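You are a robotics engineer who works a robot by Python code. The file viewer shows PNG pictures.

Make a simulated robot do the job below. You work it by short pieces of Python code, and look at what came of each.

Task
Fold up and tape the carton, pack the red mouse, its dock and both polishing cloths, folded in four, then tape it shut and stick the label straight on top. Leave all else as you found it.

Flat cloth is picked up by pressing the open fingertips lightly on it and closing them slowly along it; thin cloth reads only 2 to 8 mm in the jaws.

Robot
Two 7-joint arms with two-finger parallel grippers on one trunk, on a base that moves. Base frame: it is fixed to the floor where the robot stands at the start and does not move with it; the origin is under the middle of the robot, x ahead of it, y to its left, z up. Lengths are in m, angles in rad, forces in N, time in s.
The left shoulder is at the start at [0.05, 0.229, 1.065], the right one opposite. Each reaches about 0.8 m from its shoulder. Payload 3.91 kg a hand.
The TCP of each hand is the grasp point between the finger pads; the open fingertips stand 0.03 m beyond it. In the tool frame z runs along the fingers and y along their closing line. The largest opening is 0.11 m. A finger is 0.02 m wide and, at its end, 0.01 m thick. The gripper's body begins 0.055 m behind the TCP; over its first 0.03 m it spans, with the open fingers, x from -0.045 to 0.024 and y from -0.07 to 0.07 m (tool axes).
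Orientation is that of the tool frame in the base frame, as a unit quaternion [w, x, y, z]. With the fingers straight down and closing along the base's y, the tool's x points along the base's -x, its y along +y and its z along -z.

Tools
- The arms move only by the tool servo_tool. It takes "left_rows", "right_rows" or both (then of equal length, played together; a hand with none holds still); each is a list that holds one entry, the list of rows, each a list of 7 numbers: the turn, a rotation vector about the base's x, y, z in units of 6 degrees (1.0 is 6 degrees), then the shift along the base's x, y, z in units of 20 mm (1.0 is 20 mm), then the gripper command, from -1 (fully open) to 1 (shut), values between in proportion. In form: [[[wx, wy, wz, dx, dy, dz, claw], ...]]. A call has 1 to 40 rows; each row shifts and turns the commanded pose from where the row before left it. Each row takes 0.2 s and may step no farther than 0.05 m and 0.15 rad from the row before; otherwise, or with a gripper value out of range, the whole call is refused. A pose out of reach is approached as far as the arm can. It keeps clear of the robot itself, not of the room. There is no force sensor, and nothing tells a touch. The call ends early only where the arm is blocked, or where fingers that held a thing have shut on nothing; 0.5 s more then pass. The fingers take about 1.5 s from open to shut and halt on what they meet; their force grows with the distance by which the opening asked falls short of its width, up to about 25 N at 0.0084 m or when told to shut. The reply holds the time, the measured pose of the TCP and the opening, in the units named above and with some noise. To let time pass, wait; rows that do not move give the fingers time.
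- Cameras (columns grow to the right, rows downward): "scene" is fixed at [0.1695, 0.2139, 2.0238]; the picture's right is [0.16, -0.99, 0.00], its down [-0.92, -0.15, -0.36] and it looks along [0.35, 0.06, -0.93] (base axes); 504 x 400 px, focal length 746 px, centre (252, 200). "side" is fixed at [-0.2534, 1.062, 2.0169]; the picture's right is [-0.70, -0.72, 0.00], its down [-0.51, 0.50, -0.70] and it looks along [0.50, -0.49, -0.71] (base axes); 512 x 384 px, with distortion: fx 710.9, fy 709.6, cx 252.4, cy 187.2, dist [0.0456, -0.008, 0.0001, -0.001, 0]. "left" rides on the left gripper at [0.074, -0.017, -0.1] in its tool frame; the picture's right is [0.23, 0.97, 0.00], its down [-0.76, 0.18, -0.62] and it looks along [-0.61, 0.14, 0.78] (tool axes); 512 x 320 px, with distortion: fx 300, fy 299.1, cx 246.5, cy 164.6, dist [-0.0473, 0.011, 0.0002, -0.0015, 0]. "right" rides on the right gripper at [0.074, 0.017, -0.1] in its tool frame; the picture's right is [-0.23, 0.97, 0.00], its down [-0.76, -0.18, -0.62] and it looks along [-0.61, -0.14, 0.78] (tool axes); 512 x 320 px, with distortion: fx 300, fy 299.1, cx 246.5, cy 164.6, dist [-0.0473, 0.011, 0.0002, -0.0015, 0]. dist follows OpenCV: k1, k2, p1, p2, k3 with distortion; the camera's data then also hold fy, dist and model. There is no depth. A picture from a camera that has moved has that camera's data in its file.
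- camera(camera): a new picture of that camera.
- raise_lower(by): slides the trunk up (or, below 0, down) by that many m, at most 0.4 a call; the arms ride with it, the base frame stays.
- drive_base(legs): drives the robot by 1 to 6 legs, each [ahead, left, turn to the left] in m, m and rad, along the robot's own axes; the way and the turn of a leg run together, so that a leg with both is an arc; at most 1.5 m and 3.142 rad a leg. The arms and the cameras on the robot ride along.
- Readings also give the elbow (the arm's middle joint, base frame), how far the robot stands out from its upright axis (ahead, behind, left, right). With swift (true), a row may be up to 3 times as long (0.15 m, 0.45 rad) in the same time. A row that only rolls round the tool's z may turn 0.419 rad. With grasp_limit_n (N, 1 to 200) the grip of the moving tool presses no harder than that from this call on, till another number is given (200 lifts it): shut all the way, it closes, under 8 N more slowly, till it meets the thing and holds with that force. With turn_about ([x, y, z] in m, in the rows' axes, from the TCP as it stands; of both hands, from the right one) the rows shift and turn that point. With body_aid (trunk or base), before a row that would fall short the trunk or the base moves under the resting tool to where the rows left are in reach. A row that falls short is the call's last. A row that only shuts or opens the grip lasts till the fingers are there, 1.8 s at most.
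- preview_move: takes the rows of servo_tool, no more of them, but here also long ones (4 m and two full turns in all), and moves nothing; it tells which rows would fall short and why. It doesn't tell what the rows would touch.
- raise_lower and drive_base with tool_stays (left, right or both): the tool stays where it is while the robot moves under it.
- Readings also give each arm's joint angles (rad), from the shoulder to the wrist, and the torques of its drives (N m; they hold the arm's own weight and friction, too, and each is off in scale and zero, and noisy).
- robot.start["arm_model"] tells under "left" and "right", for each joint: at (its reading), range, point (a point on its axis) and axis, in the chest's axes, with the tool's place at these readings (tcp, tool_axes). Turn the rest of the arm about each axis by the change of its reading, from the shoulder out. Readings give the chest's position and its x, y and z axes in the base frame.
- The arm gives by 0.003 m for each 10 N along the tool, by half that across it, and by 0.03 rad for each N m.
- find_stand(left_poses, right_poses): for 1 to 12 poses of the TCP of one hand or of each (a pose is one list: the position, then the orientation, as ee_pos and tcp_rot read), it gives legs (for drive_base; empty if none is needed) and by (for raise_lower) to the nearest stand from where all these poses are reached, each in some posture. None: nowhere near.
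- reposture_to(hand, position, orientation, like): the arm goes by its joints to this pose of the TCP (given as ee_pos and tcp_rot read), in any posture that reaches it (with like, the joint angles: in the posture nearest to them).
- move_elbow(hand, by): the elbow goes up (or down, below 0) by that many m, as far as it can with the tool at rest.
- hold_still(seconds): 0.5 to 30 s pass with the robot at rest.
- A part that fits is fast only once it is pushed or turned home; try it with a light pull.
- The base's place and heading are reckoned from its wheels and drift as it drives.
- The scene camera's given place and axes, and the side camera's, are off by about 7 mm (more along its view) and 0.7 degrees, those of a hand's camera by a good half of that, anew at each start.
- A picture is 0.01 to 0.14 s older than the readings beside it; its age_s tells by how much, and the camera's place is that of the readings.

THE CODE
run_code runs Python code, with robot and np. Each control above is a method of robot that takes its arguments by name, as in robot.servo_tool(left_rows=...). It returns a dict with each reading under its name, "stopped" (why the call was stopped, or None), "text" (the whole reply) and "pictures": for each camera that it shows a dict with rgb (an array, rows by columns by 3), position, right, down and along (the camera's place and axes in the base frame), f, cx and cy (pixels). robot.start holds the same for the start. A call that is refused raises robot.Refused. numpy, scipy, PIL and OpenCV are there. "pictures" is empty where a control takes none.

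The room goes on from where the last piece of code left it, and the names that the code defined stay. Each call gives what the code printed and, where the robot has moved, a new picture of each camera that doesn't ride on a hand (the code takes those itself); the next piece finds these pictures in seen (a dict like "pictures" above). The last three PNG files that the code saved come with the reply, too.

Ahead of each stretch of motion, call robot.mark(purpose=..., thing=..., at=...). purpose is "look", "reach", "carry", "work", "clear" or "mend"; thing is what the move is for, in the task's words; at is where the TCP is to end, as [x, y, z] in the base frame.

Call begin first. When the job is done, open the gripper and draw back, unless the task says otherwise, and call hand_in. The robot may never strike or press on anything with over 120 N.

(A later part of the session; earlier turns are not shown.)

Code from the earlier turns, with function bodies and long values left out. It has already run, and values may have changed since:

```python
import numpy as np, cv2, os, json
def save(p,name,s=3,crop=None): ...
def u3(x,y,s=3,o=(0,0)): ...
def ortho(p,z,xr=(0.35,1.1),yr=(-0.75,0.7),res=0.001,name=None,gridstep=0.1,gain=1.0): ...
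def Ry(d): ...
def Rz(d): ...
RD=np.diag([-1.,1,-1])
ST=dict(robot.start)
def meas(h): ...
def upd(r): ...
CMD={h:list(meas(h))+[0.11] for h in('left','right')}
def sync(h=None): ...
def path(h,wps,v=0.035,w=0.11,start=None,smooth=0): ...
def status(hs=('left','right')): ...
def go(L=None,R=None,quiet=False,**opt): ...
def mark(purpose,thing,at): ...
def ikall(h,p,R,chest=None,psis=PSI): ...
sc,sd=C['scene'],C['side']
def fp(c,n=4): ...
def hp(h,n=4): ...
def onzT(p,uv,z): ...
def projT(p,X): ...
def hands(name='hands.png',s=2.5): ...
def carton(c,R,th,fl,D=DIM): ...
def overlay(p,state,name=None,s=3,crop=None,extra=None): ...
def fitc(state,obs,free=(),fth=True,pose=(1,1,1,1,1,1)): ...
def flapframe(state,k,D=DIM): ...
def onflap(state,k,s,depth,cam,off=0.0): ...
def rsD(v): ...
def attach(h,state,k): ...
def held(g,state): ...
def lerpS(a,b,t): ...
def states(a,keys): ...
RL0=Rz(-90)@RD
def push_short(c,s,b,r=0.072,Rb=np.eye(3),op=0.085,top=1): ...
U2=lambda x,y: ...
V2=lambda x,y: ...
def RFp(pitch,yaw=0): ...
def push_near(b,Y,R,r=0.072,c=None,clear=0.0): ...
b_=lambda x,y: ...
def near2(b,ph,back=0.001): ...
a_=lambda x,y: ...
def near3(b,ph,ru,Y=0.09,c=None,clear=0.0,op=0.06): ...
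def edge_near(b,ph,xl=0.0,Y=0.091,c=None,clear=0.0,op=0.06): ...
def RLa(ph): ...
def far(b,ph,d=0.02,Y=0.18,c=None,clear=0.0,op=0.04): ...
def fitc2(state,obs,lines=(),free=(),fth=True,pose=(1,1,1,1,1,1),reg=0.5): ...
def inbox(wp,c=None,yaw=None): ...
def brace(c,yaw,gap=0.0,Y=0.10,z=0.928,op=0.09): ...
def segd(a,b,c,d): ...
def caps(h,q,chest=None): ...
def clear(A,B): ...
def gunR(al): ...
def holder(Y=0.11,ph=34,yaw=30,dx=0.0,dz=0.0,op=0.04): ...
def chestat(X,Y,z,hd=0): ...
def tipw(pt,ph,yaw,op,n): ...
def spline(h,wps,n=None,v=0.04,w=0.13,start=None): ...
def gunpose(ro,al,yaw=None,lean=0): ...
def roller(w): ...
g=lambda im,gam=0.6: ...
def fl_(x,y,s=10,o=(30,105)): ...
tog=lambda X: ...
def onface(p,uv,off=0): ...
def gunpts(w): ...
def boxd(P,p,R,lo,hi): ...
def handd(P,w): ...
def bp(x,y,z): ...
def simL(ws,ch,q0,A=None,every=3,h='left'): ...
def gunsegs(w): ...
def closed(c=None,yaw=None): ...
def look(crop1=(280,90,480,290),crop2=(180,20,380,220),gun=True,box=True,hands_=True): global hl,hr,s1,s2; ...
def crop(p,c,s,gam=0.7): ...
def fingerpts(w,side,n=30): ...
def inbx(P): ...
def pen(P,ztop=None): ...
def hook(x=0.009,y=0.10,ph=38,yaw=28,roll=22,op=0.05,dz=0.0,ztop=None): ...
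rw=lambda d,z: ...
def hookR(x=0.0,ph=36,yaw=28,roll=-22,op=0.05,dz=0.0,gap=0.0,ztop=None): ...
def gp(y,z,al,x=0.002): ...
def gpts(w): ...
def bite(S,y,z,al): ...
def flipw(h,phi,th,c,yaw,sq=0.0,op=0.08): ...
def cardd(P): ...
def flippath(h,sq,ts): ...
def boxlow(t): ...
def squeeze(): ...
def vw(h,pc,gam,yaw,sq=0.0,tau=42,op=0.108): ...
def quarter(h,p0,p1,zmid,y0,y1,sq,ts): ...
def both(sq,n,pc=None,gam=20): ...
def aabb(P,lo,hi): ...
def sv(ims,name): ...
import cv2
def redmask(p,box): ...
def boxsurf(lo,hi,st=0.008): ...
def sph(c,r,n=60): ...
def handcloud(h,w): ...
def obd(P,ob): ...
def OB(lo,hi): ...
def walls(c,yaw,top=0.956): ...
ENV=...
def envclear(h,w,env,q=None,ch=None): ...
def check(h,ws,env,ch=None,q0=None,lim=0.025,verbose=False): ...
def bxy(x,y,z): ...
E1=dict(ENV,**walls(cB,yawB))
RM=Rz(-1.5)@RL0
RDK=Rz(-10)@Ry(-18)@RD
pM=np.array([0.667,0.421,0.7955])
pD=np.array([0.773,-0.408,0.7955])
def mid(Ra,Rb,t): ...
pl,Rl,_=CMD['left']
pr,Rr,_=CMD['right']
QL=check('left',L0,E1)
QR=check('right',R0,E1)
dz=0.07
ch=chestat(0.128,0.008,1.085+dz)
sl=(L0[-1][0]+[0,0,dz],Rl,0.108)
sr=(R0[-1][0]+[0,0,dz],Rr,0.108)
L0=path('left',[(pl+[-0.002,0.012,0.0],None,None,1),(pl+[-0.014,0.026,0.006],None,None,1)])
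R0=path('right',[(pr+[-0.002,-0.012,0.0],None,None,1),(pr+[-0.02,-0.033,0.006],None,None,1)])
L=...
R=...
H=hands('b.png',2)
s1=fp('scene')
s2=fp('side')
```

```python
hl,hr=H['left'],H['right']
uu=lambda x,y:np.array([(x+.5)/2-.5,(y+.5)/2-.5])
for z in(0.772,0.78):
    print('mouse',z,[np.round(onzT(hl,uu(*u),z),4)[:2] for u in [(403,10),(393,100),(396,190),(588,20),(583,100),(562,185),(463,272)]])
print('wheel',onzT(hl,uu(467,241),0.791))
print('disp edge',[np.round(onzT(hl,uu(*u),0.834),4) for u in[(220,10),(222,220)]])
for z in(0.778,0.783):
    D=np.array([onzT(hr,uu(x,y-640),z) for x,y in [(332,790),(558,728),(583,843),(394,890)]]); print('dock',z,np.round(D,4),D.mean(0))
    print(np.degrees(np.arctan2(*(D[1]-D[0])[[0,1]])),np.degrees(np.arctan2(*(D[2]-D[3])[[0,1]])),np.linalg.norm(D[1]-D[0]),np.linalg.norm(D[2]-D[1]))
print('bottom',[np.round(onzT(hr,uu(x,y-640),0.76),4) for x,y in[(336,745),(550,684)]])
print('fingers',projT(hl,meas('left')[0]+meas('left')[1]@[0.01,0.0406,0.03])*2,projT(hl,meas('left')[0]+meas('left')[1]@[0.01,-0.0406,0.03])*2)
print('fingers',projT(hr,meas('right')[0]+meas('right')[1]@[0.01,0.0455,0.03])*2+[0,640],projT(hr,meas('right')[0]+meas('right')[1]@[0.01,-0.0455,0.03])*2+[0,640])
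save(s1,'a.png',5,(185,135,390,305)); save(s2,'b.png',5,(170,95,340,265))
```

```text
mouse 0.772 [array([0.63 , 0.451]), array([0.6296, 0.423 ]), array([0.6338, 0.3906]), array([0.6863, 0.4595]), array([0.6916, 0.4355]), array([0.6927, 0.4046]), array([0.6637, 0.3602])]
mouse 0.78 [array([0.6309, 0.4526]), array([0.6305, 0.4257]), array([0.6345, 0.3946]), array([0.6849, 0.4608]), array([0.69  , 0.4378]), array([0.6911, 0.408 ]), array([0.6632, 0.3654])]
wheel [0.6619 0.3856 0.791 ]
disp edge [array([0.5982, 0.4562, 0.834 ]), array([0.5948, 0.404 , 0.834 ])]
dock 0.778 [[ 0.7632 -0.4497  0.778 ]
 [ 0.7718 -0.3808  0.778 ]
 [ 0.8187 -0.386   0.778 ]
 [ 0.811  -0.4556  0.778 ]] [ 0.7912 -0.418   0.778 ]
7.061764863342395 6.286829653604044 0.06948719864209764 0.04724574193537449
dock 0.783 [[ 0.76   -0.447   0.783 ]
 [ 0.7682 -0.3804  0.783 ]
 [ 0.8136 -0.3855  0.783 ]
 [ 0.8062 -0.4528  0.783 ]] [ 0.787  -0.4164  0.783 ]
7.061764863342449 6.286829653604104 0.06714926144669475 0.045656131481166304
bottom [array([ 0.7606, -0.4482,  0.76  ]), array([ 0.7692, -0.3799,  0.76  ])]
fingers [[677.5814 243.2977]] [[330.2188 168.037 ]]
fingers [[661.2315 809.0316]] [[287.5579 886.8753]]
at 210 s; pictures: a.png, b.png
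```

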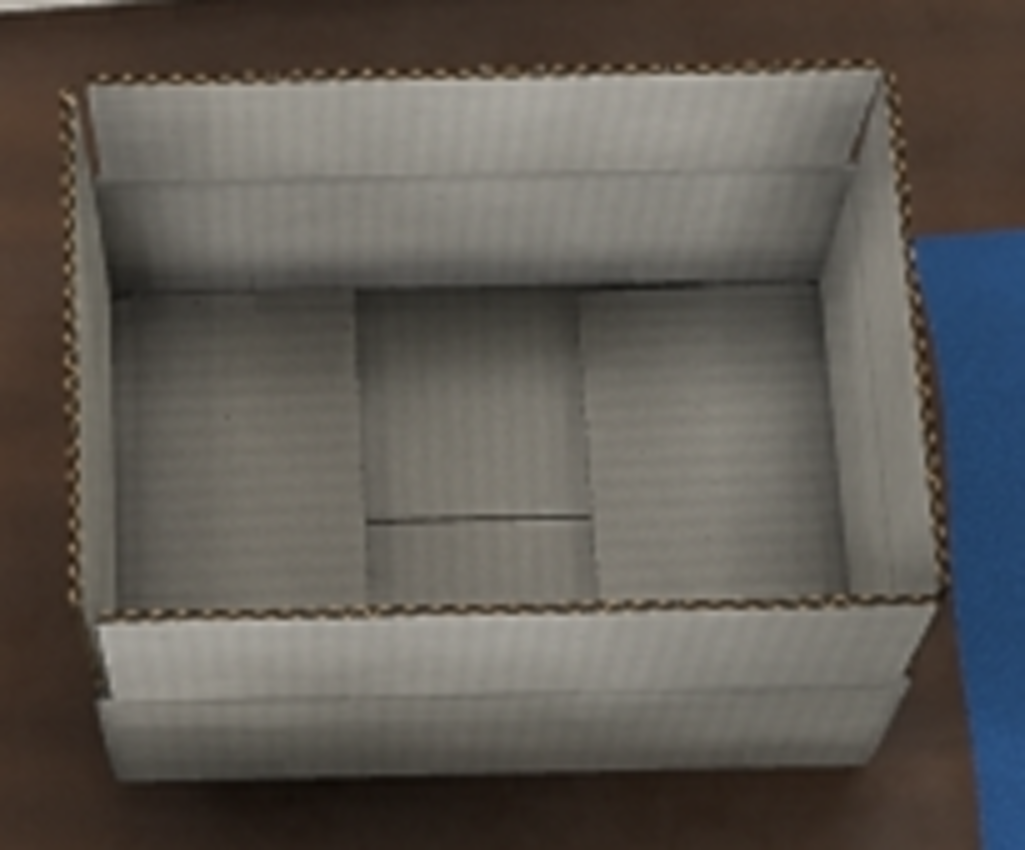

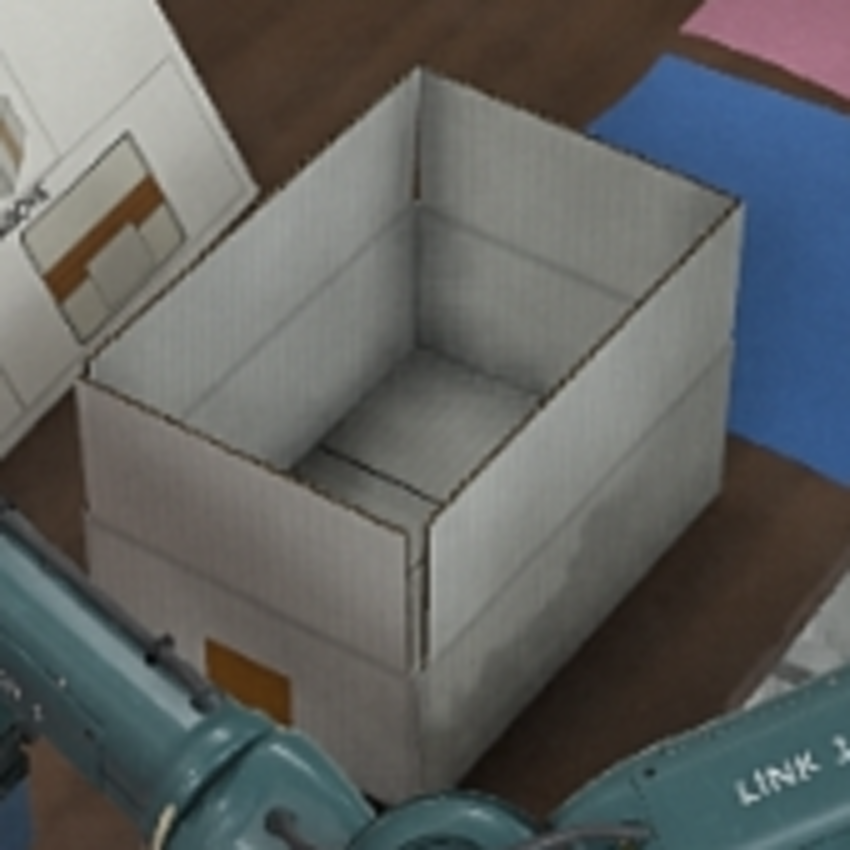

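```python
o1=lambda x,y:u3(x,y,5,(185,135)); o2=lambda x,y:u3(x,y,5,(170,95))
st0=(np.array([0.631,0.101,0.8145]),Rz(-1.5)@Ry(-180),89,{'A+':90,'B+':90,'C+':90,'D+':90})
obs=[(s1,'C-At',o1(88,80)),(s1,'C-Dt',o1(878,64)),(s1,'B-At',o1(98,620)),(s1,'B-Dt',o1(940,595)),(s1,'B-Aw',o1(101,703)),(s1,'B-Dw',o1(908,678)),(s1,'B+Aw',o1(118,777)),(s1,'B+Dw',o1(866,762)),(s1,'C-Aw',o1(95,183)),(s1,'C-Dw',o1(855,165)),
 (s1,'A-Ct',o1(68,90)),(s1,'A-Bt',o1(76,603)),(s1,'D-Ct',o1(890,72)),(s1,'D-Bt',o1(945,590)),
 (s2,'C-At',o2(92,360)),(s2,'C-Dt',o2(418,68)),(s2,'B-At',o2(432,520)),(s2,'B-Dt',o2(745,203)),(s2,'A-Ct',o2(78,380)),(s2,'A-Bt',o2(408,533)),(s2,'B-Aw',o2(422,672)),(s2,'B-Dw',o2(733,345)),(s2,'B+Dw',o2(720,488))]
stU=fitc2(st0,obs,free=('A-','B-','C-','D-'),pose=(1,1,1,0,0,1))
P_,_=carton(*stU); print({k:np.round(P_[k],3) for k in('C-At','C-Dt','B-At','B-Dt','A-Ct','A-Bt','D-Ct','D-Bt')})
RM=Rz(0.5)@RL0; RDK=Rz(-7)@Ry(-18)@RD
pM=np.array([0.663,0.425,0.7955]); pD=np.array([0.780,-0.4146,0.7955])
L=path('left',[(pM+[0,0,0.05],RM,None,1),(pM+[0,0,0.018],None,None,1),(pM+[0,0,0.004],None,None,1),(pM,None,None,1)])
R=path('right',[(pD+[-0.005,0.001,0.038],RDK,None,1),(pD+[-0.002,0,0.016],None,None,1),(pD+[0,0,0.004],None,None,1),(pD,None,None,1)])
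check('left',L,E1); check('right',R,E1)
go(L,R)
mark('reach','red mouse and its dock',pM)
go([(pM,RM,0.0)],[(pD,RDK,0.0)],grasp_limit_n=12)
H=hands('b.png',2)
```

```text
c [0.6291 0.1018 0.8115] rot [-180.    -0.   178.6] th 89.0 {'A+': 90.0, 'B+': 90.0, 'C+': 90.0, 'D+': 90.0, 'A-': -1.8, 'B-': -0.6, 'C-': 2.3, 'D-': 0.4} res [0.6 0.9 0.2 1.1 1.2 0.2 0.7 0.1 0.5 0.6 0.3 1.5 0.4 0.  1.5 1.  1.6 1.3 0.6 0.7 0.5 2.1 0.2] lines []
{'C-At': array([0.719, 0.228, 0.953]), 'C-Dt': array([ 0.713, -0.026,  0.953]), 'B-At': array([0.541, 0.23 , 0.953]), 'B-Dt': array([ 0.534, -0.025,  0.953]), 'A-Ct': array([0.72 , 0.235, 0.949]), 'A-Bt': array([0.545, 0.236, 0.949]), 'D-Ct': array([ 0.713, -0.029,  0.949]), 'D-Bt': array([ 0.539, -0.028,  0.949])}
left 4 rows; margin 0.41 err 0.0000 end q [ 0.89  0.78 -0.88  1.06  1.08 -1.49 -1.43] elb [0.37 0.45 1.02] {'disp': (0.0044, 'fing', 2), 'case': (0.0218, 'cam', 3), 'table': (0.0055, 'fing', 3)}
right 4 rows; margin 0.47 err 0.0001 end q [ 1.21  0.57 -1.42  0.5   1.45 -0.97  0.06] elb [ 0.44 -0.37  1.06] {'table': (0.0039, 'fing', 3)}
t 211.2 chest z 1.1541
left p [0.6627 0.4241 0.7963] err mm [-0.3 -0.9  0.8] deg 0.4 w 0.0812 q [0.888, 0.775, -0.869, 1.07, 1.075, -1.497, -1.433] elb [0.36 0.45 1.02]
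right p [ 0.7795 -0.4155  0.7959] err mm [-0.5 -0.9  0.4] deg 0.2 w 0.0911 q [1.21, 0.572, -1.398, 0.503, 1.429, -0.979, 0.052] elb [ 0.44 -0.37  1.06]
t 213.1 chest z 1.1541
left p [0.6626 0.4241 0.7961] err mm [-0.4 -0.9  0.6] deg 0.6 w 0.0612 q [0.888, 0.775, -0.869, 1.07, 1.073, -1.497, -1.433] elb [0.36 0.45 1.02]
right p [ 0.7803 -0.4147  0.7959] err mm [ 0.3 -0.1  0.4] deg 0.3 w 0.0695 q [1.21, 0.569, -1.396, 0.499, 1.426, -0.979, 0.052] elb [ 0.44 -0.37  1.06]
at 213 s; pictures: scene, side, b.png
```

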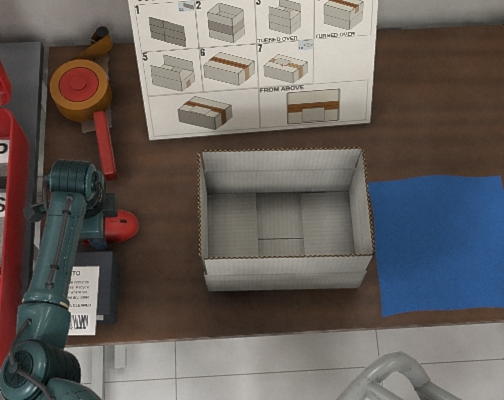

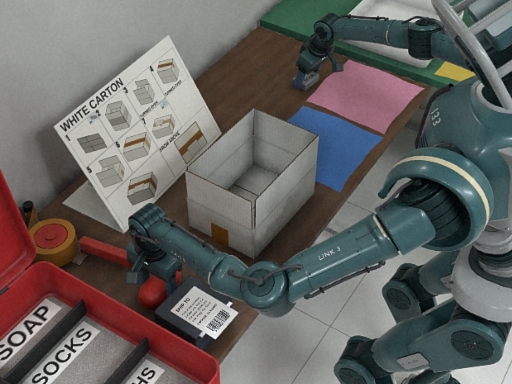

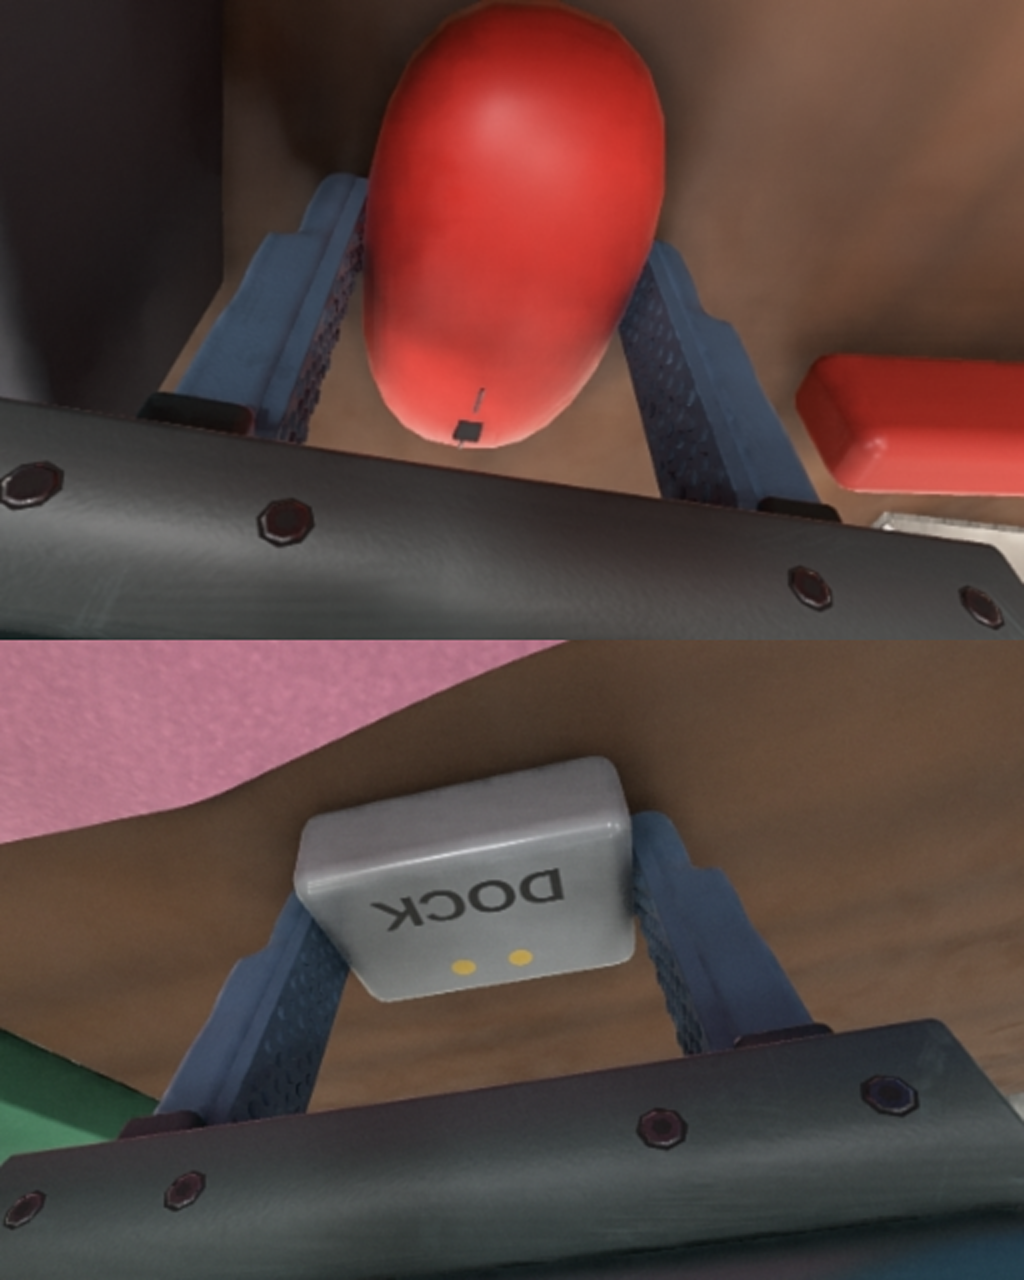

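```python
cB=np.array([0.628,0.102,0.8145]); yawB=-1.4; E1=dict(ENV,**walls(cB,yawB,0.955))
RMb=Rz(yawB)@RL0; pMb=bxy(-0.009,-0.057,0.8045)
RDb=Rz(yawB)@Ry(-18)@RD; pDb=bxy(0.047,-0.048,0.804)
for zc in(1.154,1.21,1.26):
    ch=chestat(0.128,0.008,zc)
    for h,w in(('left',(pMb,RMb,0.075)),('right',(pDb,RDb,0.083))):
        o=ikall(h,w[0],w[1],ch,np.radians([50,70,90,110,125])); o=o[o[:,1]==0]
        for r in o:
            C=caps(h,r[2:9],ch)['fore']; d=min(obd(np.linspace(C[0],C[1],40),E1[k]).min()-0.045 for k in('near','lft','rgt'))
            print(zc,h,r[0].round(),np.round(r[2:9],2),'m %.2f'%r[9],np.round(r[10:],2),'fore %.3f'%d)
```

```text
1.154 left 50.0 [ 0.83  0.14 -0.95  1.33  0.73 -1.76 -0.73] m 0.25 [0.41 0.26 0.95] fore -0.022
1.154 left 70.0 [ 1.02  0.23 -1.26  1.33  1.01 -1.59 -0.59] m 0.42 [0.44 0.29 1.  ] fore -0.003
1.154 left 90.0 [ 1.24  0.26 -1.59  1.33  1.28 -1.39 -0.5 ] m 0.62 [0.47 0.3  1.05] fore 0.020
1.154 left 110.0 [ 1.45  0.22 -1.92  1.33  1.54 -1.18 -0.47] m 0.62 [0.48 0.29 1.11] fore 0.036
1.154 left 125.0 [ 1.59  0.15 -2.16  1.33  1.75 -1.01 -0.48] m 0.41 [0.49 0.27 1.15] fore 0.037
1.154 right 50.0 [ 0.88 -0.09 -1.01  1.08  0.43 -1.49  0.94] m 0.31 [ 0.42 -0.18  0.97] fore -0.021
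1.154 right 70.0 [ 1.05 -0.02 -1.31  1.08  0.71 -1.39  1.09] m 0.38 [ 0.45 -0.2   1.  ] fore -0.009
1.154 right 90.0 [ 1.22 -0.   -1.6   1.08  0.97 -1.26  1.22] m 0.40 [ 0.47 -0.2   1.05] fore 0.003
1.154 right 110.0 [ 1.39 -0.03 -1.9   1.08  1.24 -1.1   1.3 ] m 0.37 [ 0.48 -0.19  1.09] fore 0.014
1.154 right 125.0 [ 1.51 -0.09 -2.12  1.08  1.44 -0.96  1.34] m 0.31 [ 0.48 -0.18  1.13] fore 0.022
1.21 left 50.0 [ 0.78  0.11 -0.98  1.2   0.68 -1.62 -0.78] m 0.39 [0.4  0.26 1.  ] fore -0.005
1.21 left 70.0 [ 0.95  0.19 -1.3   1.2   0.96 -1.47 -0.64] m 0.54 [0.43 0.28 1.04] fore 0.011
1.21 left 90.0 [ 1.15  0.22 -1.63  1.2   1.23 -1.29 -0.55] m 0.62 [0.46 0.28 1.08] fore 0.027
1.21 left 110.0 [ 1.34  0.17 -1.96  1.2   1.5  -1.1  -0.51] m 0.57 [0.48 0.27 1.13] fore 0.037
1.21 left 125.0 [ 1.47  0.1  -2.19  1.2   1.72 -0.95 -0.51] m 0.37 [0.49 0.25 1.17] fore 0.037
1.21 right 50.0 [ 0.84 -0.12 -1.05  0.93  0.4  -1.33  0.92] m 0.28 [ 0.41 -0.17  1.01] fore -0.005
1.21 right 70.0 [ 0.98 -0.07 -1.35  0.93  0.67 -1.25  1.07] m 0.33 [ 0.44 -0.18  1.04] fore 0.003
1.21 right 90.0 [ 1.13 -0.06 -1.65  0.93  0.94 -1.14  1.18] m 0.34 [ 0.46 -0.18  1.08] fore 0.012
1.21 right 110.0 [ 1.28 -0.09 -1.95  0.93  1.21 -1.    1.27] m 0.31 [ 0.47 -0.17  1.12] fore 0.021
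1.21 right 125.0 [ 1.39 -0.15 -2.18  0.93  1.42 -0.89  1.31] m 0.26 [ 0.48 -0.16  1.14] fore 0.026
1.26 left 50.0 [ 0.74  0.07 -1.    1.05  0.65 -1.48 -0.83] m 0.48 [0.4  0.24 1.04] fore 0.009
1.26 left 70.0 [ 0.9   0.14 -1.33  1.05  0.93 -1.35 -0.7 ] m 0.54 [0.42 0.26 1.07] fore 0.020
1.26 left 90.0 [ 1.07  0.16 -1.66  1.05  1.2  -1.2  -0.61] m 0.56 [0.45 0.27 1.11] fore 0.032
1.26 left 110.0 [ 1.24  0.11 -1.98  1.05  1.48 -1.03 -0.57] m 0.51 [0.47 0.25 1.15] fore 0.037
1.26 left 125.0 [ 1.35  0.05 -2.22  1.05  1.71 -0.89 -0.57] m 0.35 [0.48 0.24 1.18] fore 0.037
1.26 right 50.0 [ 0.82 -0.19 -1.07  0.72  0.38 -1.16  0.9 ] m 0.22 [ 0.4  -0.15  1.06] fore 0.010
1.26 right 70.0 [ 0.93 -0.15 -1.38  0.72  0.66 -1.1   1.02] m 0.26 [ 0.42 -0.16  1.08] fore 0.015
1.26 right 90.0 [ 1.05 -0.14 -1.69  0.72  0.93 -1.01  1.12] m 0.26 [ 0.44 -0.16  1.11] fore 0.021
1.26 right 110.0 [ 1.17 -0.17 -2.    0.72  1.22 -0.9   1.19] m 0.23 [ 0.45 -0.15  1.13] fore 0.026
1.26 right 125.0 [ 1.25 -0.22 -2.23  0.72  1.45 -0.81  1.22] m 0.18 [ 0.46 -0.14  1.15] fore 0.030
at 213 s; pictures: none, as the robot has not moved
```

```python
mark('carry','red mouse',pMb)
upd(robot.raise_lower(by=0.11)); sync(); status()
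CMD['left'][2]=0.0; CMD['right'][2]=0.0
L=spline('left',[([0.655,0.385,0.985],None,None),([0.64,0.29,1.022],None,None),([0.625,0.13,1.024],RMb,None),(np.r_[pMb[:2],1.005],RMb,None)],v=0.04)
R=spline('right',[([0.74,-0.37,0.97],None,None),([0.69,-0.27,1.01],RDb,None)],n=len(L))
Lw=[(p,r,0.062) for p,r,o in L]
Q=check('left',Lw,E1); check('right',[(p,r,0.07) for p,r,o in R],E1)
print([round(float(p[2]),3) for p,_,_ in L],[round(float(p[1]),3) for p,_,_ in L])
if ST['left_grip_width']>0.055 and ST['right_grip_width']>0.06:
    go(L,R)
    H=hands('b.png',2)
```

```text
left p [0.663  0.4245 0.9049] err mm [0. 0. 0.] deg 0.0 w 0.0612 q [0.899, 0.78, -0.897, 1.066, 1.091, -1.485, -1.429] elb [0.37 0.45 1.13]
right p [ 0.7802 -0.4149  0.905 ] err mm [0. 0. 0.] deg 0.0 w 0.0695 q [1.222, 0.569, -1.45, 0.497, 1.473, -0.965, 0.051] elb [ 0.44 -0.37  1.17]
left 12 rows; margin 0.12 err 0.0000 end q [ 1.06  0.19 -1.06  1.43  0.99 -1.85 -0.58] elb [0.45 0.28 1.12] {}
right 12 rows; margin 0.66 err 0.0002 end q [ 1.39  0.89 -1.54  1.57  1.24 -1.23  0.77] elb [ 0.39 -0.44  1.23] {}
[0.944, 0.975, 0.996, 1.012, 1.021, 1.023, 1.023, 1.024, 1.024, 1.023, 1.016, 1.005] [0.413, 0.394, 0.371, 0.336, 0.299, 0.263, 0.227, 0.19, 0.153, 0.117, 0.081, 0.045]
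t 217.9 chest z 1.265
left p [0.6172 0.0456 1.0062] err mm [-0.4  0.3  1.2] deg 0.4 w 0.0612 q [1.124, 0.229, -1.154, 1.44, 1.086, -1.785, -0.531] elb [0.46 0.29 1.14]
right p [ 0.6896 -0.2703  1.0118] err mm [-0.4 -0.3  1.8] deg 0.3 w 0.0695 q [1.375, 0.888, -1.522, 1.574, 1.227, -1.236, 0.77] elb [ 0.39 -0.44  1.22]
at 218 s; pictures: scene, side, b.png
```

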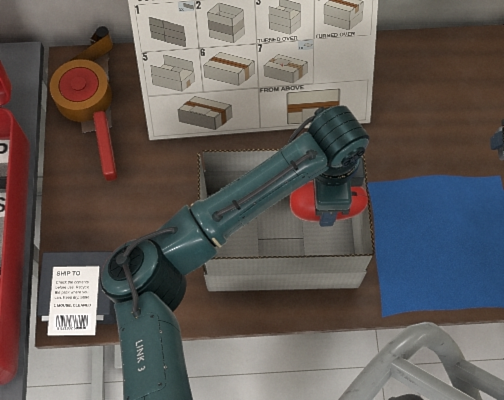

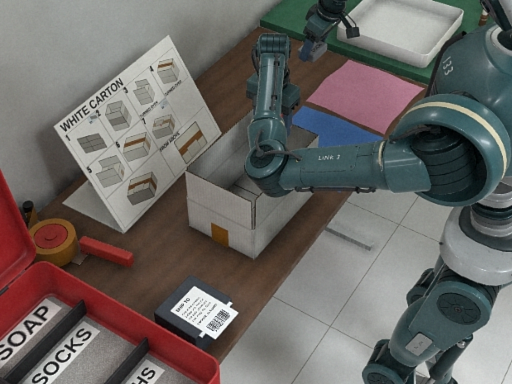

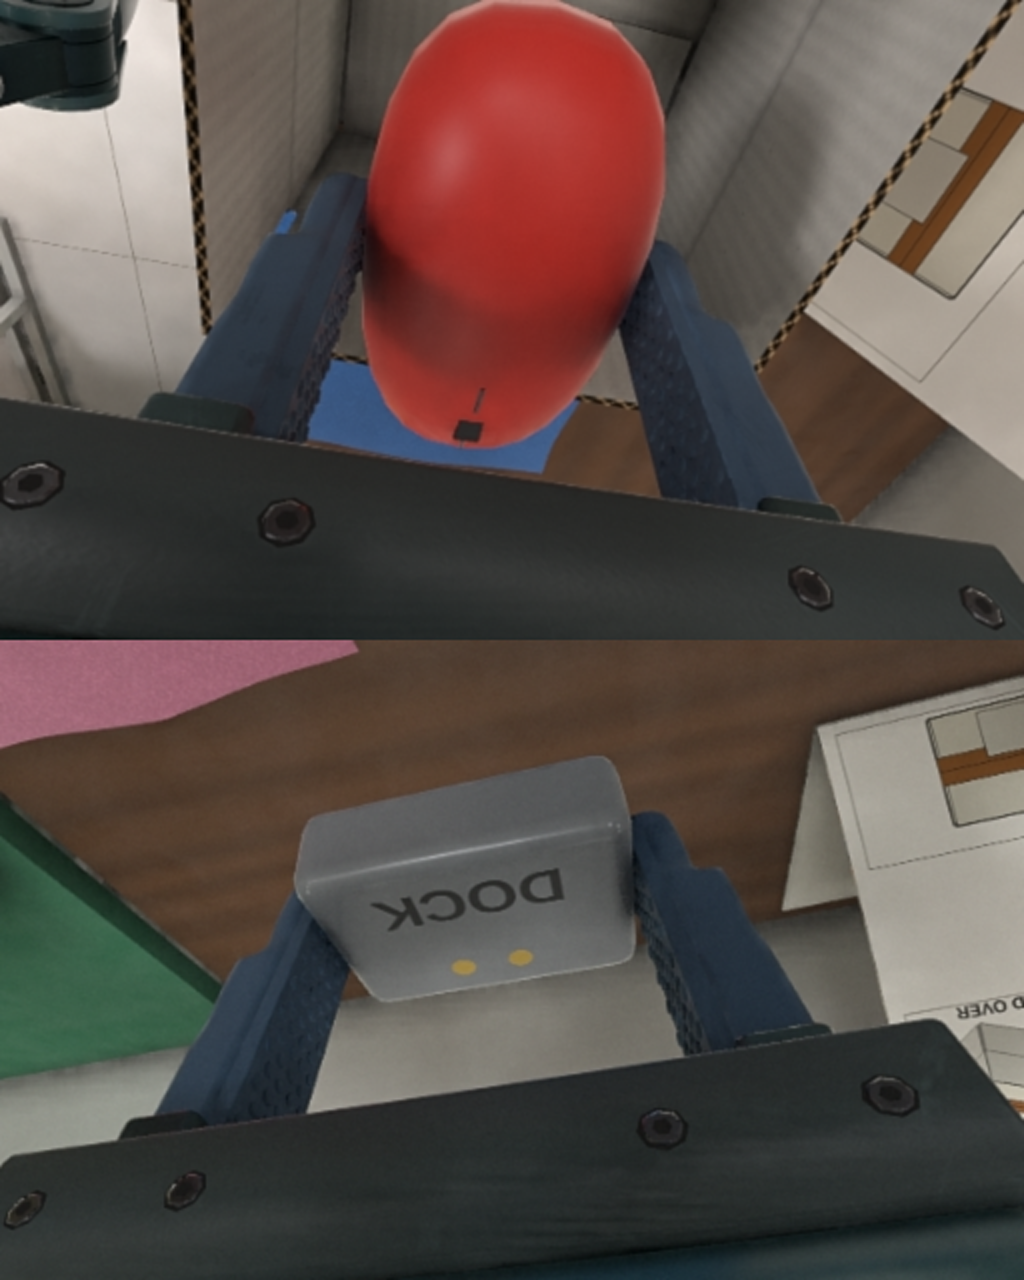

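```python
hl=H['left']
for nm,us,z in(('near',[(186,10),(207,325)],0.955),('far',[(1010,8),(765,362)],0.955),('right',[(340,357),(625,405)],0.951)):
    print(nm,[np.round(onzT(hl,uu(*u),z),4) for u in us])
s1=fp('scene'); s2=fp('side')
print('scene: mouse at z .985', [np.round(onzT(s1,u,0.985),4) for u in [(290,203),(367,200)]])
L=path('left',[(pMb+[0,0,0.012],None,None),(pMb,None,None,2)],v=0.04)
Q=check('left',[(p,r,0.062) for p,r,o in L],E1,verbose=True,lim=0.04)
```

```text
near [array([0.5395, 0.0769, 0.955 ]), array([ 0.537 , -0.0144,  0.955 ])]
far [array([0.7172, 0.1166, 0.955 ]), array([0.7135, 0.0083, 0.955 ])]
right [array([ 0.5778, -0.0226,  0.951 ]), array([ 0.6776, -0.024 ,  0.951 ])]
scene: mouse at z .985 [array([0.6115, 0.0964, 0.985 ]), array([ 0.6107, -0.0199,  0.985 ])]
0 [0.618 0.045 0.967] [ 1.07  0.22 -1.19  1.39  1.04 -1.71 -0.56] m 0.29 e 0.0000 [0.45 0.29 1.12]
1 [0.618 0.045 0.93 ] [ 1.02  0.22 -1.22  1.34  1.   -1.64 -0.59] m 0.37 e 0.0000 [0.44 0.29 1.11]
2 [0.618 0.045 0.892] [ 0.98  0.2  -1.25  1.27  0.97 -1.55 -0.62] m 0.45 e 0.0000 [0.44 0.28 1.1 ]
3 [0.618 0.045 0.854] [ 0.94  0.17 -1.28  1.18  0.93 -1.47 -0.66] m 0.54 e 0.0000 [0.43 0.28 1.09]
4 [0.618 0.045 0.816] [ 0.9   0.13 -1.3   1.06  0.91 -1.38 -0.7 ] m 0.53 e 0.0000 [0.42 0.26 1.08]
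5 [0.618 0.045 0.81 ] [ 0.89  0.12 -1.31  1.04  0.91 -1.36 -0.71] m 0.53 e 0.0001 [0.42 0.26 1.07]
6 [0.618 0.045 0.804] [ 0.88  0.12 -1.31  1.02  0.9  -1.35 -0.71] m 0.52 e 0.0001 [0.42 0.26 1.07]
left 7 rows; margin 0.29 err 0.0001 end q [ 0.88  0.12 -1.31  1.02  0.9  -1.35 -0.71] elb [0.42 0.26 1.07] {'table': (0.0145, 'fing', 6), 'near': (0.0098, 'body', 6), 'far': (0.0278, 'body', 6), 'rgt': (0.0267, 'motor', 2)}
at 218 s; pictures: none, as the robot has not moved
```

```python
pMb=np.array([0.6195,0.0505,0.8045])
L=path('left',[(np.r_[pMb[:2],0.985],None,None,1),(pMb+[0,0,0.014],None,None,5),(pMb,None,None,2)],v=0.04)
mark('carry','red mouse',pMb)
go(L)
H=hands('b.png',2)
```

```text
t 219.9 chest z 1.265
left p [0.6194 0.0509 0.8052] err mm [-0.1  0.4  0.7] deg 0.3 w 0.0612 q [0.874, 0.127, -1.283, 1.025, 0.89, -1.358, -0.726] elb [0.42 0.26 1.07]
at 220 s; pictures: scene, side, b.png
```

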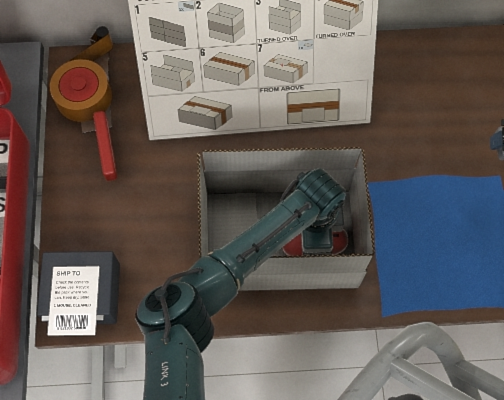

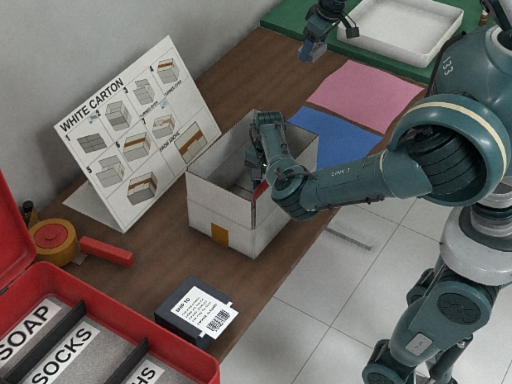

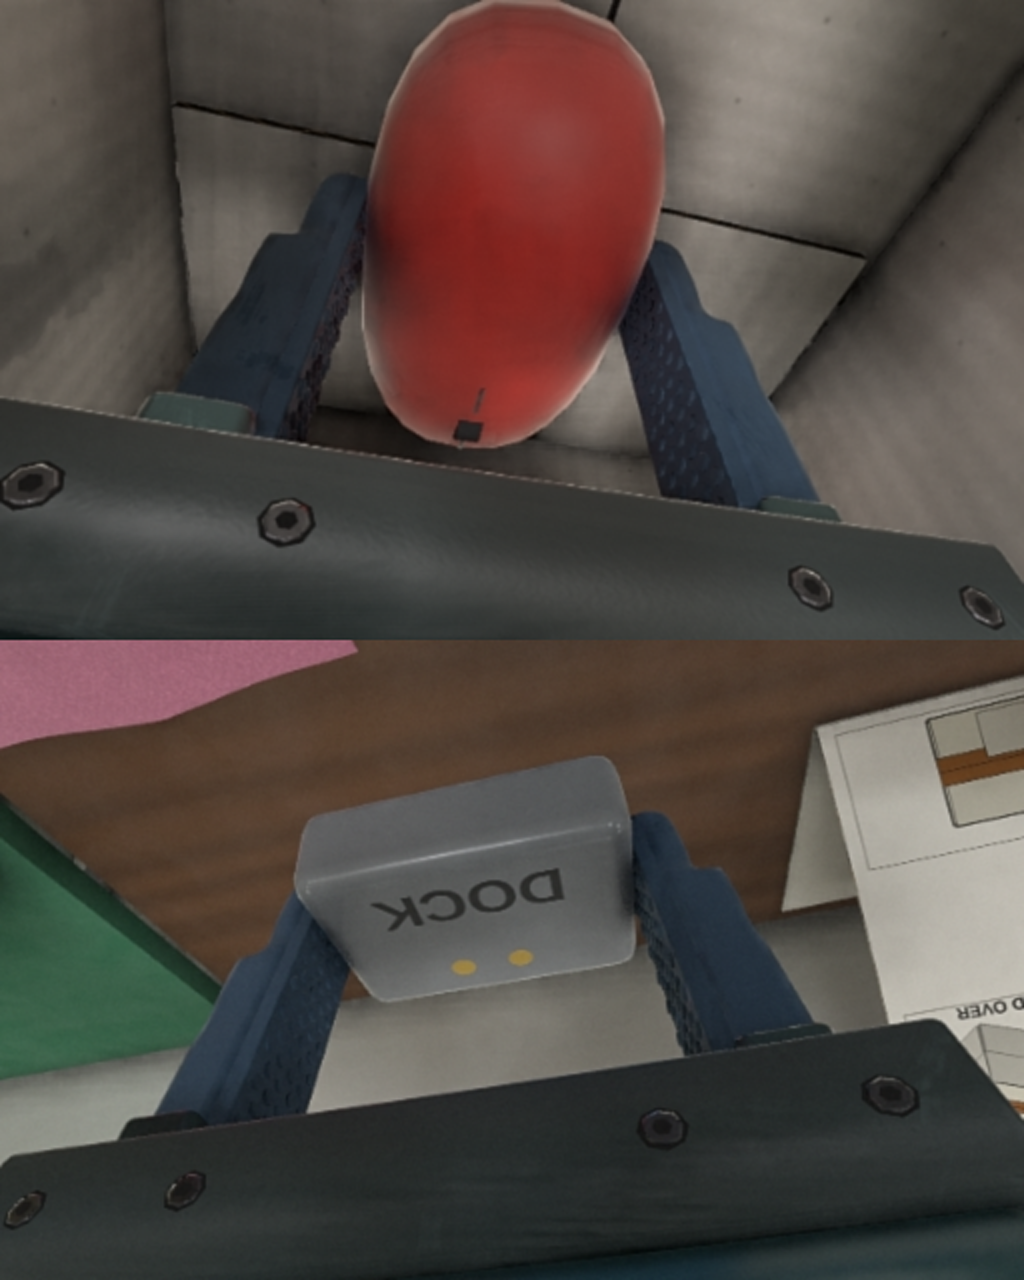

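```python
p0=pMb+[0,0,-0.002]
go([(p0,RMb,0.0)],quiet=True)
mark('clear','red mouse',[0.55,0.30,1.03])
L=[(p0,RMb,0.076),(p0,RMb,0.076)]
L+=path('left',[(p0+[0.001,0,0.02],None,None,1),(p0+[0.004,0.004,0.15],None,None,3)],start=L[-1])
L2=spline('left',[([0.615,0.085,1.012],None,None),([0.585,0.19,1.03],None,None),([0.55,0.30,1.03],RL0,0.05)],v=0.043,start=L[-1])
check('left',L+L2,E1)
pDa=np.r_[pDb[:2],1.01]
R2=spline('right',[([0.68,-0.10,1.025],None,None),(pDa,RDb,None)],v=0.04)
print(len(L),len(L2),len(R2))
go(L,quiet=True)
mark('carry','dock',pDb)
R2=[tuple(CMD['right'])]*2+R2
n=max(len(L2),len(R2)); L2p=L2+[L2[-1]]*(n-len(L2)); 
QL=check('left',L2p,E1); QR=check('right',[(p,r,0.07) for p,r,o in R2],E1)
cl=min(clear(caps('left',a),caps('right',b)) for a,b in zip(QL,QR)); print(cl)
if cl[0]>0.03:
    go(L2p,R2); H=hands('b.png',2)
```

```text
left 13 rows; margin 0.15 err 0.0000 end q [ 0.92  1.   -0.9   1.93  1.29 -1.77 -0.79] elb [0.33 0.49 1.17] {'table': (0.0125, 'fing', 1), 'near': (0.0116, 'body', 1), 'far': (0.0241, 'body', 3)}
6 7 9
left 11 rows; margin 0.16 err 0.0000 end q [ 0.93  1.01 -0.92  1.93  1.3  -1.76 -0.79] elb [0.33 0.5  1.17] {}
right 11 rows; margin 0.47 err 0.0000 end q [ 1.4   0.07 -1.56  1.25  1.11 -1.41  1.25] elb [ 0.49 -0.22  1.21] {}
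(np.float64(0.14), 'body', 'body')
t 225.2 chest z 1.2651
left p [0.5501 0.2996 1.0321] err mm [ 0.1 -0.4  2.1] deg 0.3 w 0.0493 q [1.014, 1.038, -1.023, 1.934, 1.335, -1.712, -0.77] elb [0.33 0.5  1.18]
right p [0.6736 0.0525 1.0109] err mm [-0.2 -0.4  0.9] deg 0.3 w 0.0695 q [1.407, 0.068, -1.576, 1.253, 1.117, -1.401, 1.26] elb [ 0.49 -0.22  1.21]
at 225 s; pictures: scene, side, b.png
```

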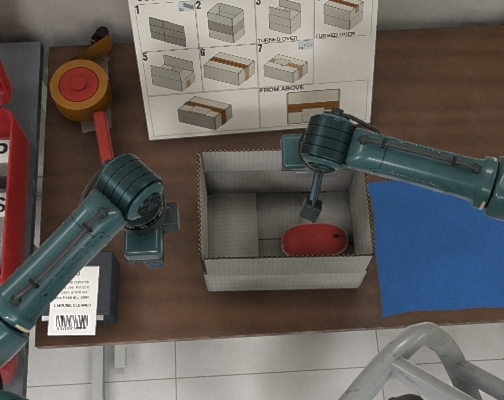

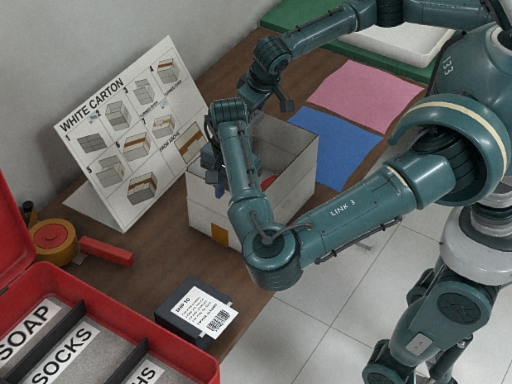

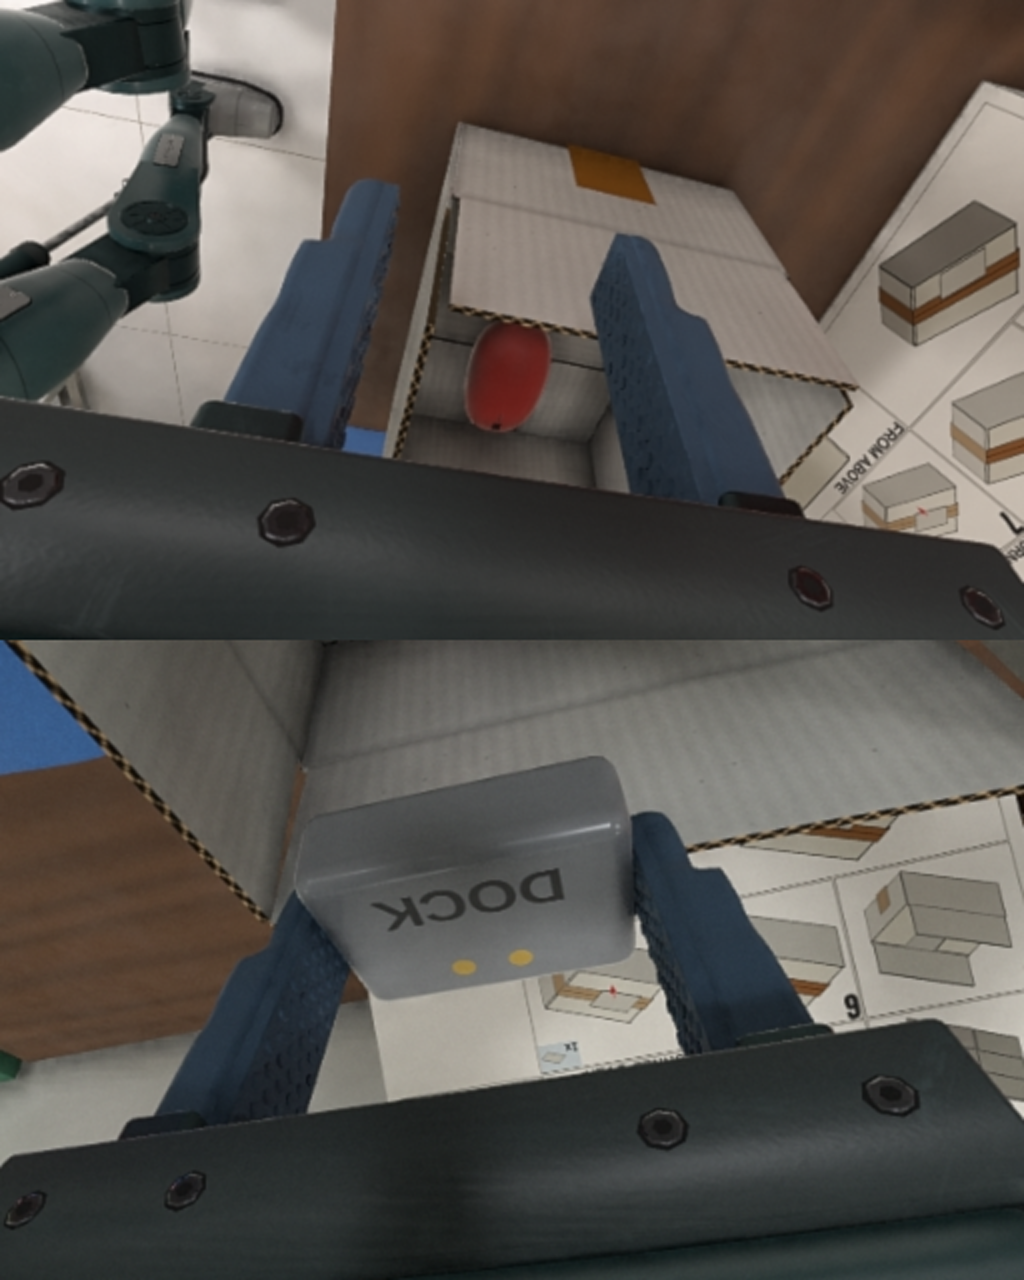

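```python
hr=H['right']
for nm,us,z in(('far',[(700,849),(1015,792)],0.955),('right',[(15,645),(265,918)],0.951)):
    print(nm,[np.round(onzT(hr,uu(u[0],u[1]-640),z),4) for u in us])
s1=fp('scene'); s2=fp('side')
m1=redmask(s1,(270,215,360,262)); c1=cv2.findContours(m1,cv2.RETR_EXTERNAL,cv2.CHAIN_APPROX_NONE)[0][0][:,0]
P=np.array([onzT(s1,u,0.783) for u in c1]); print('mouse',P.min(0),P.max(0))
L=path('right',[(pDb+[0,0,0.014],None,None,5),(pDb,None,None,2)],v=0.04)
Q=check('right',[(p,r,0.07) for p,r,o in L],E1,verbose=True,lim=0.04); print(pDb)
save(s1,'a.png',5,(185,100,390,305))
```

```text
far [array([0.7184, 0.1145, 0.955 ]), array([0.7225, 0.2071, 0.955 ])]
right [array([ 0.6141, -0.0272,  0.951 ]), array([ 0.7104, -0.027 ,  0.951 ])]
mouse [ 0.5913 -0.0031  0.783 ] [0.6476 0.0994 0.783 ]
0 [0.674 0.053 0.972] [ 1.35  0.05 -1.61  1.2   1.08 -1.34  1.26] m 0.45 e 0.0000 [ 0.48 -0.21  1.19]
1 [0.674 0.053 0.933] [ 1.28  0.03 -1.65  1.14  1.04 -1.27  1.25] m 0.43 e 0.0000 [ 0.48 -0.21  1.18]
2 [0.674 0.053 0.895] [ 1.22 -0.   -1.68  1.06  1.   -1.19  1.24] m 0.40 e 0.0000 [ 0.47 -0.2   1.16]
3 [0.674 0.053 0.856] [ 1.16 -0.04 -1.7   0.94  0.98 -1.12  1.21] m 0.36 e 0.0000 [ 0.46 -0.18  1.14]
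4 [0.674 0.053 0.818] [ 1.09 -0.1  -1.72  0.79  0.96 -1.03  1.16] m 0.30 e 0.0001 [ 0.45 -0.17  1.12]
5 [0.674 0.053 0.811] [ 1.08 -0.11 -1.73  0.76  0.96 -1.01  1.15] m 0.29 e 0.0002 [ 0.45 -0.16  1.12]
6 [0.674 0.053 0.804] [ 1.06 -0.13 -1.73  0.73  0.96 -0.99  1.14] m 0.27 e 0.0002 [ 0.44 -0.16  1.11]
right 7 rows; margin 0.27 err 0.0002 end q [ 1.06 -0.13 -1.73  0.73  0.96 -0.99  1.14] elb [ 0.44 -0.16  1.11] {'table': (0.0124, 'fing', 6), 'near': (0.0105, 'cam', 6), 'far': (0.016, 'motor', 6), 'rgt': (0.0107, 'body', 2)}
[0.6738 0.0529 0.804 ]
at 225 s; pictures: a.png
```

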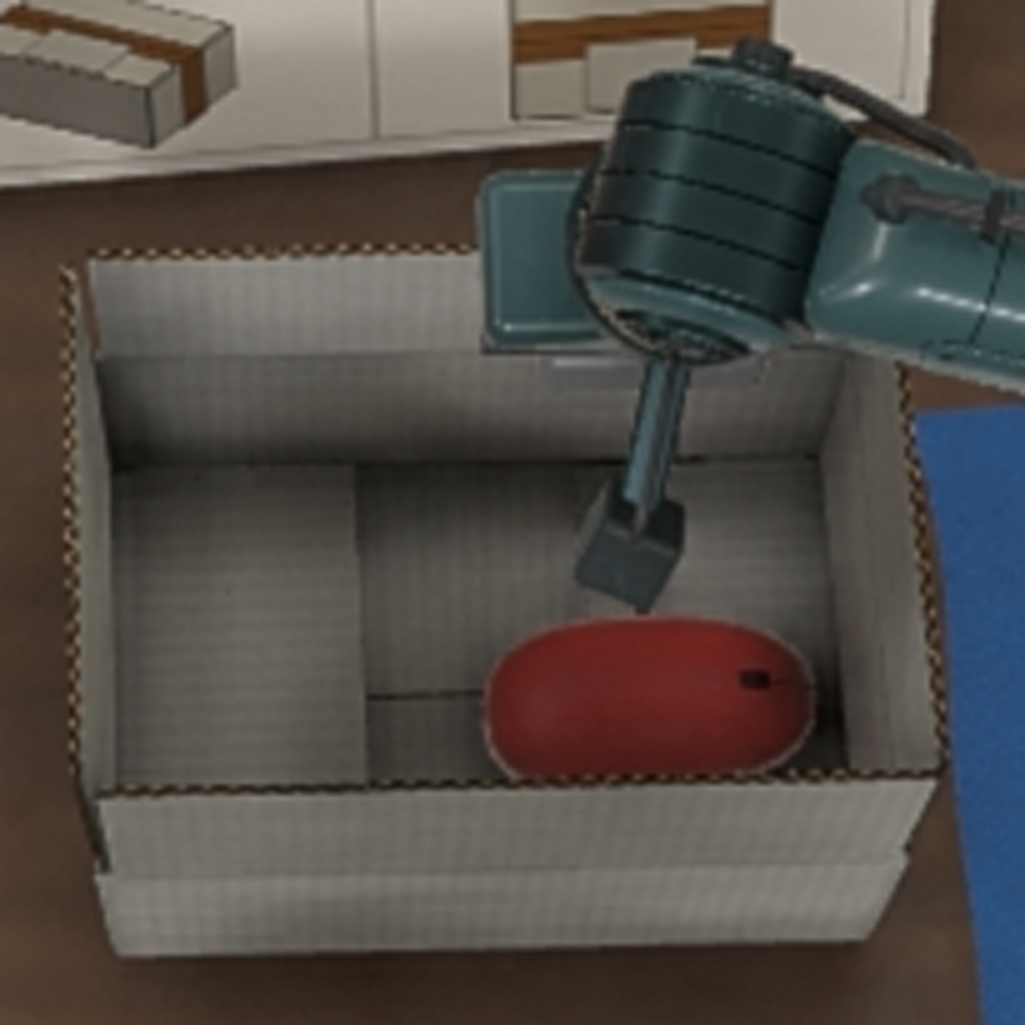

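```python
pDb=np.array([0.6755,0.0529,0.8025])
L=path('right',[(pDb+[0,0,0.014],None,None,5),(pDb,None,None,2)],v=0.04)
mark('carry','dock',pDb)
r=go(None,L)
hr=hp('right'); save(hr,'b.png',2)
# table feet, for the coming drive
s1=fp('scene'); s2=fp('side')
print([np.round(onzT(s1,u,0.03),3) for u in[(95,398),(97,350),(121,365)]])
print([np.round(onzT(s2,u,0.03),3) for u in[(326,229),(371,247)]])
```

```text
t 227.0 chest z 1.2653
right p [0.675  0.0528 0.8035] err mm [-0.5 -0.1  1. ] deg 0.4 w 0.0695 q [1.049, -0.127, -1.698, 0.717, 0.939, -0.993, 1.131] elb [ 0.44 -0.16  1.11]
[array([0.458, 0.573, 0.03 ]), array([0.583, 0.571, 0.03 ]), array([0.54 , 0.506, 0.03 ])]
[array([ 0.724, -0.534,  0.03 ]), array([ 0.544, -0.547,  0.03 ])]
at 227 s; pictures: scene, side, b.png
```

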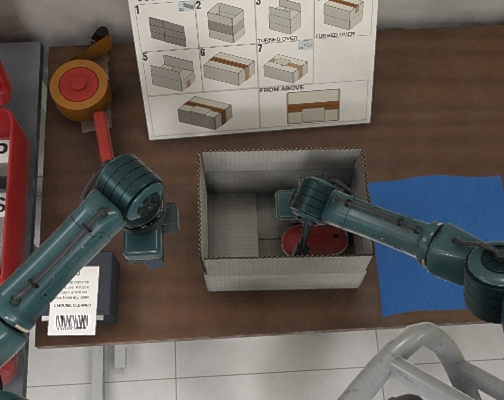

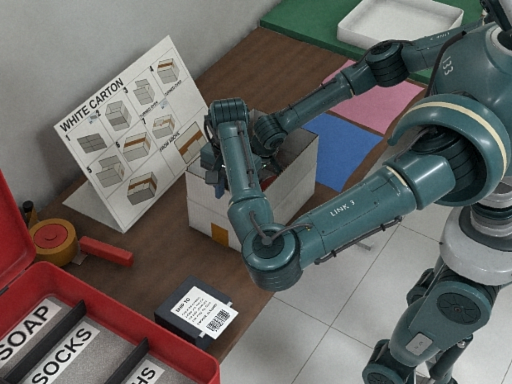

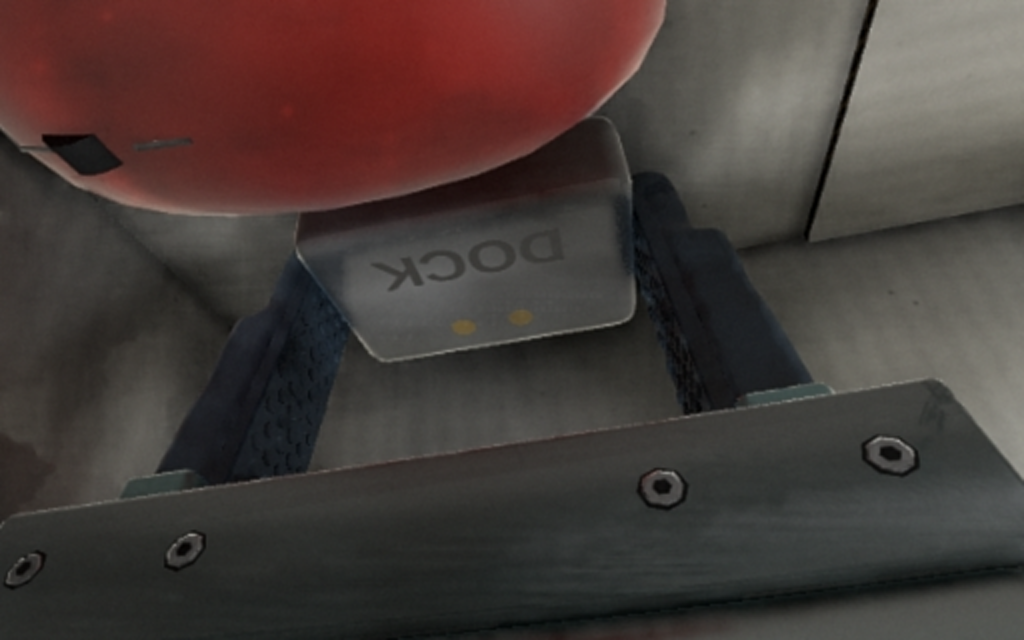

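```python
save(sd,'a.png',4,(250,0,512,220))
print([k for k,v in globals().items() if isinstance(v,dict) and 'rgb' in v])
im=ortho(sd,0.762,(0.35,1.05),(-1.0,0.05),res=0.001,name='b.png')
```

```text
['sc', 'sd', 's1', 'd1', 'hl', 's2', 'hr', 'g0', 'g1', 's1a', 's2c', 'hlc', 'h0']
at 227 s; pictures: a.png, b.png
```

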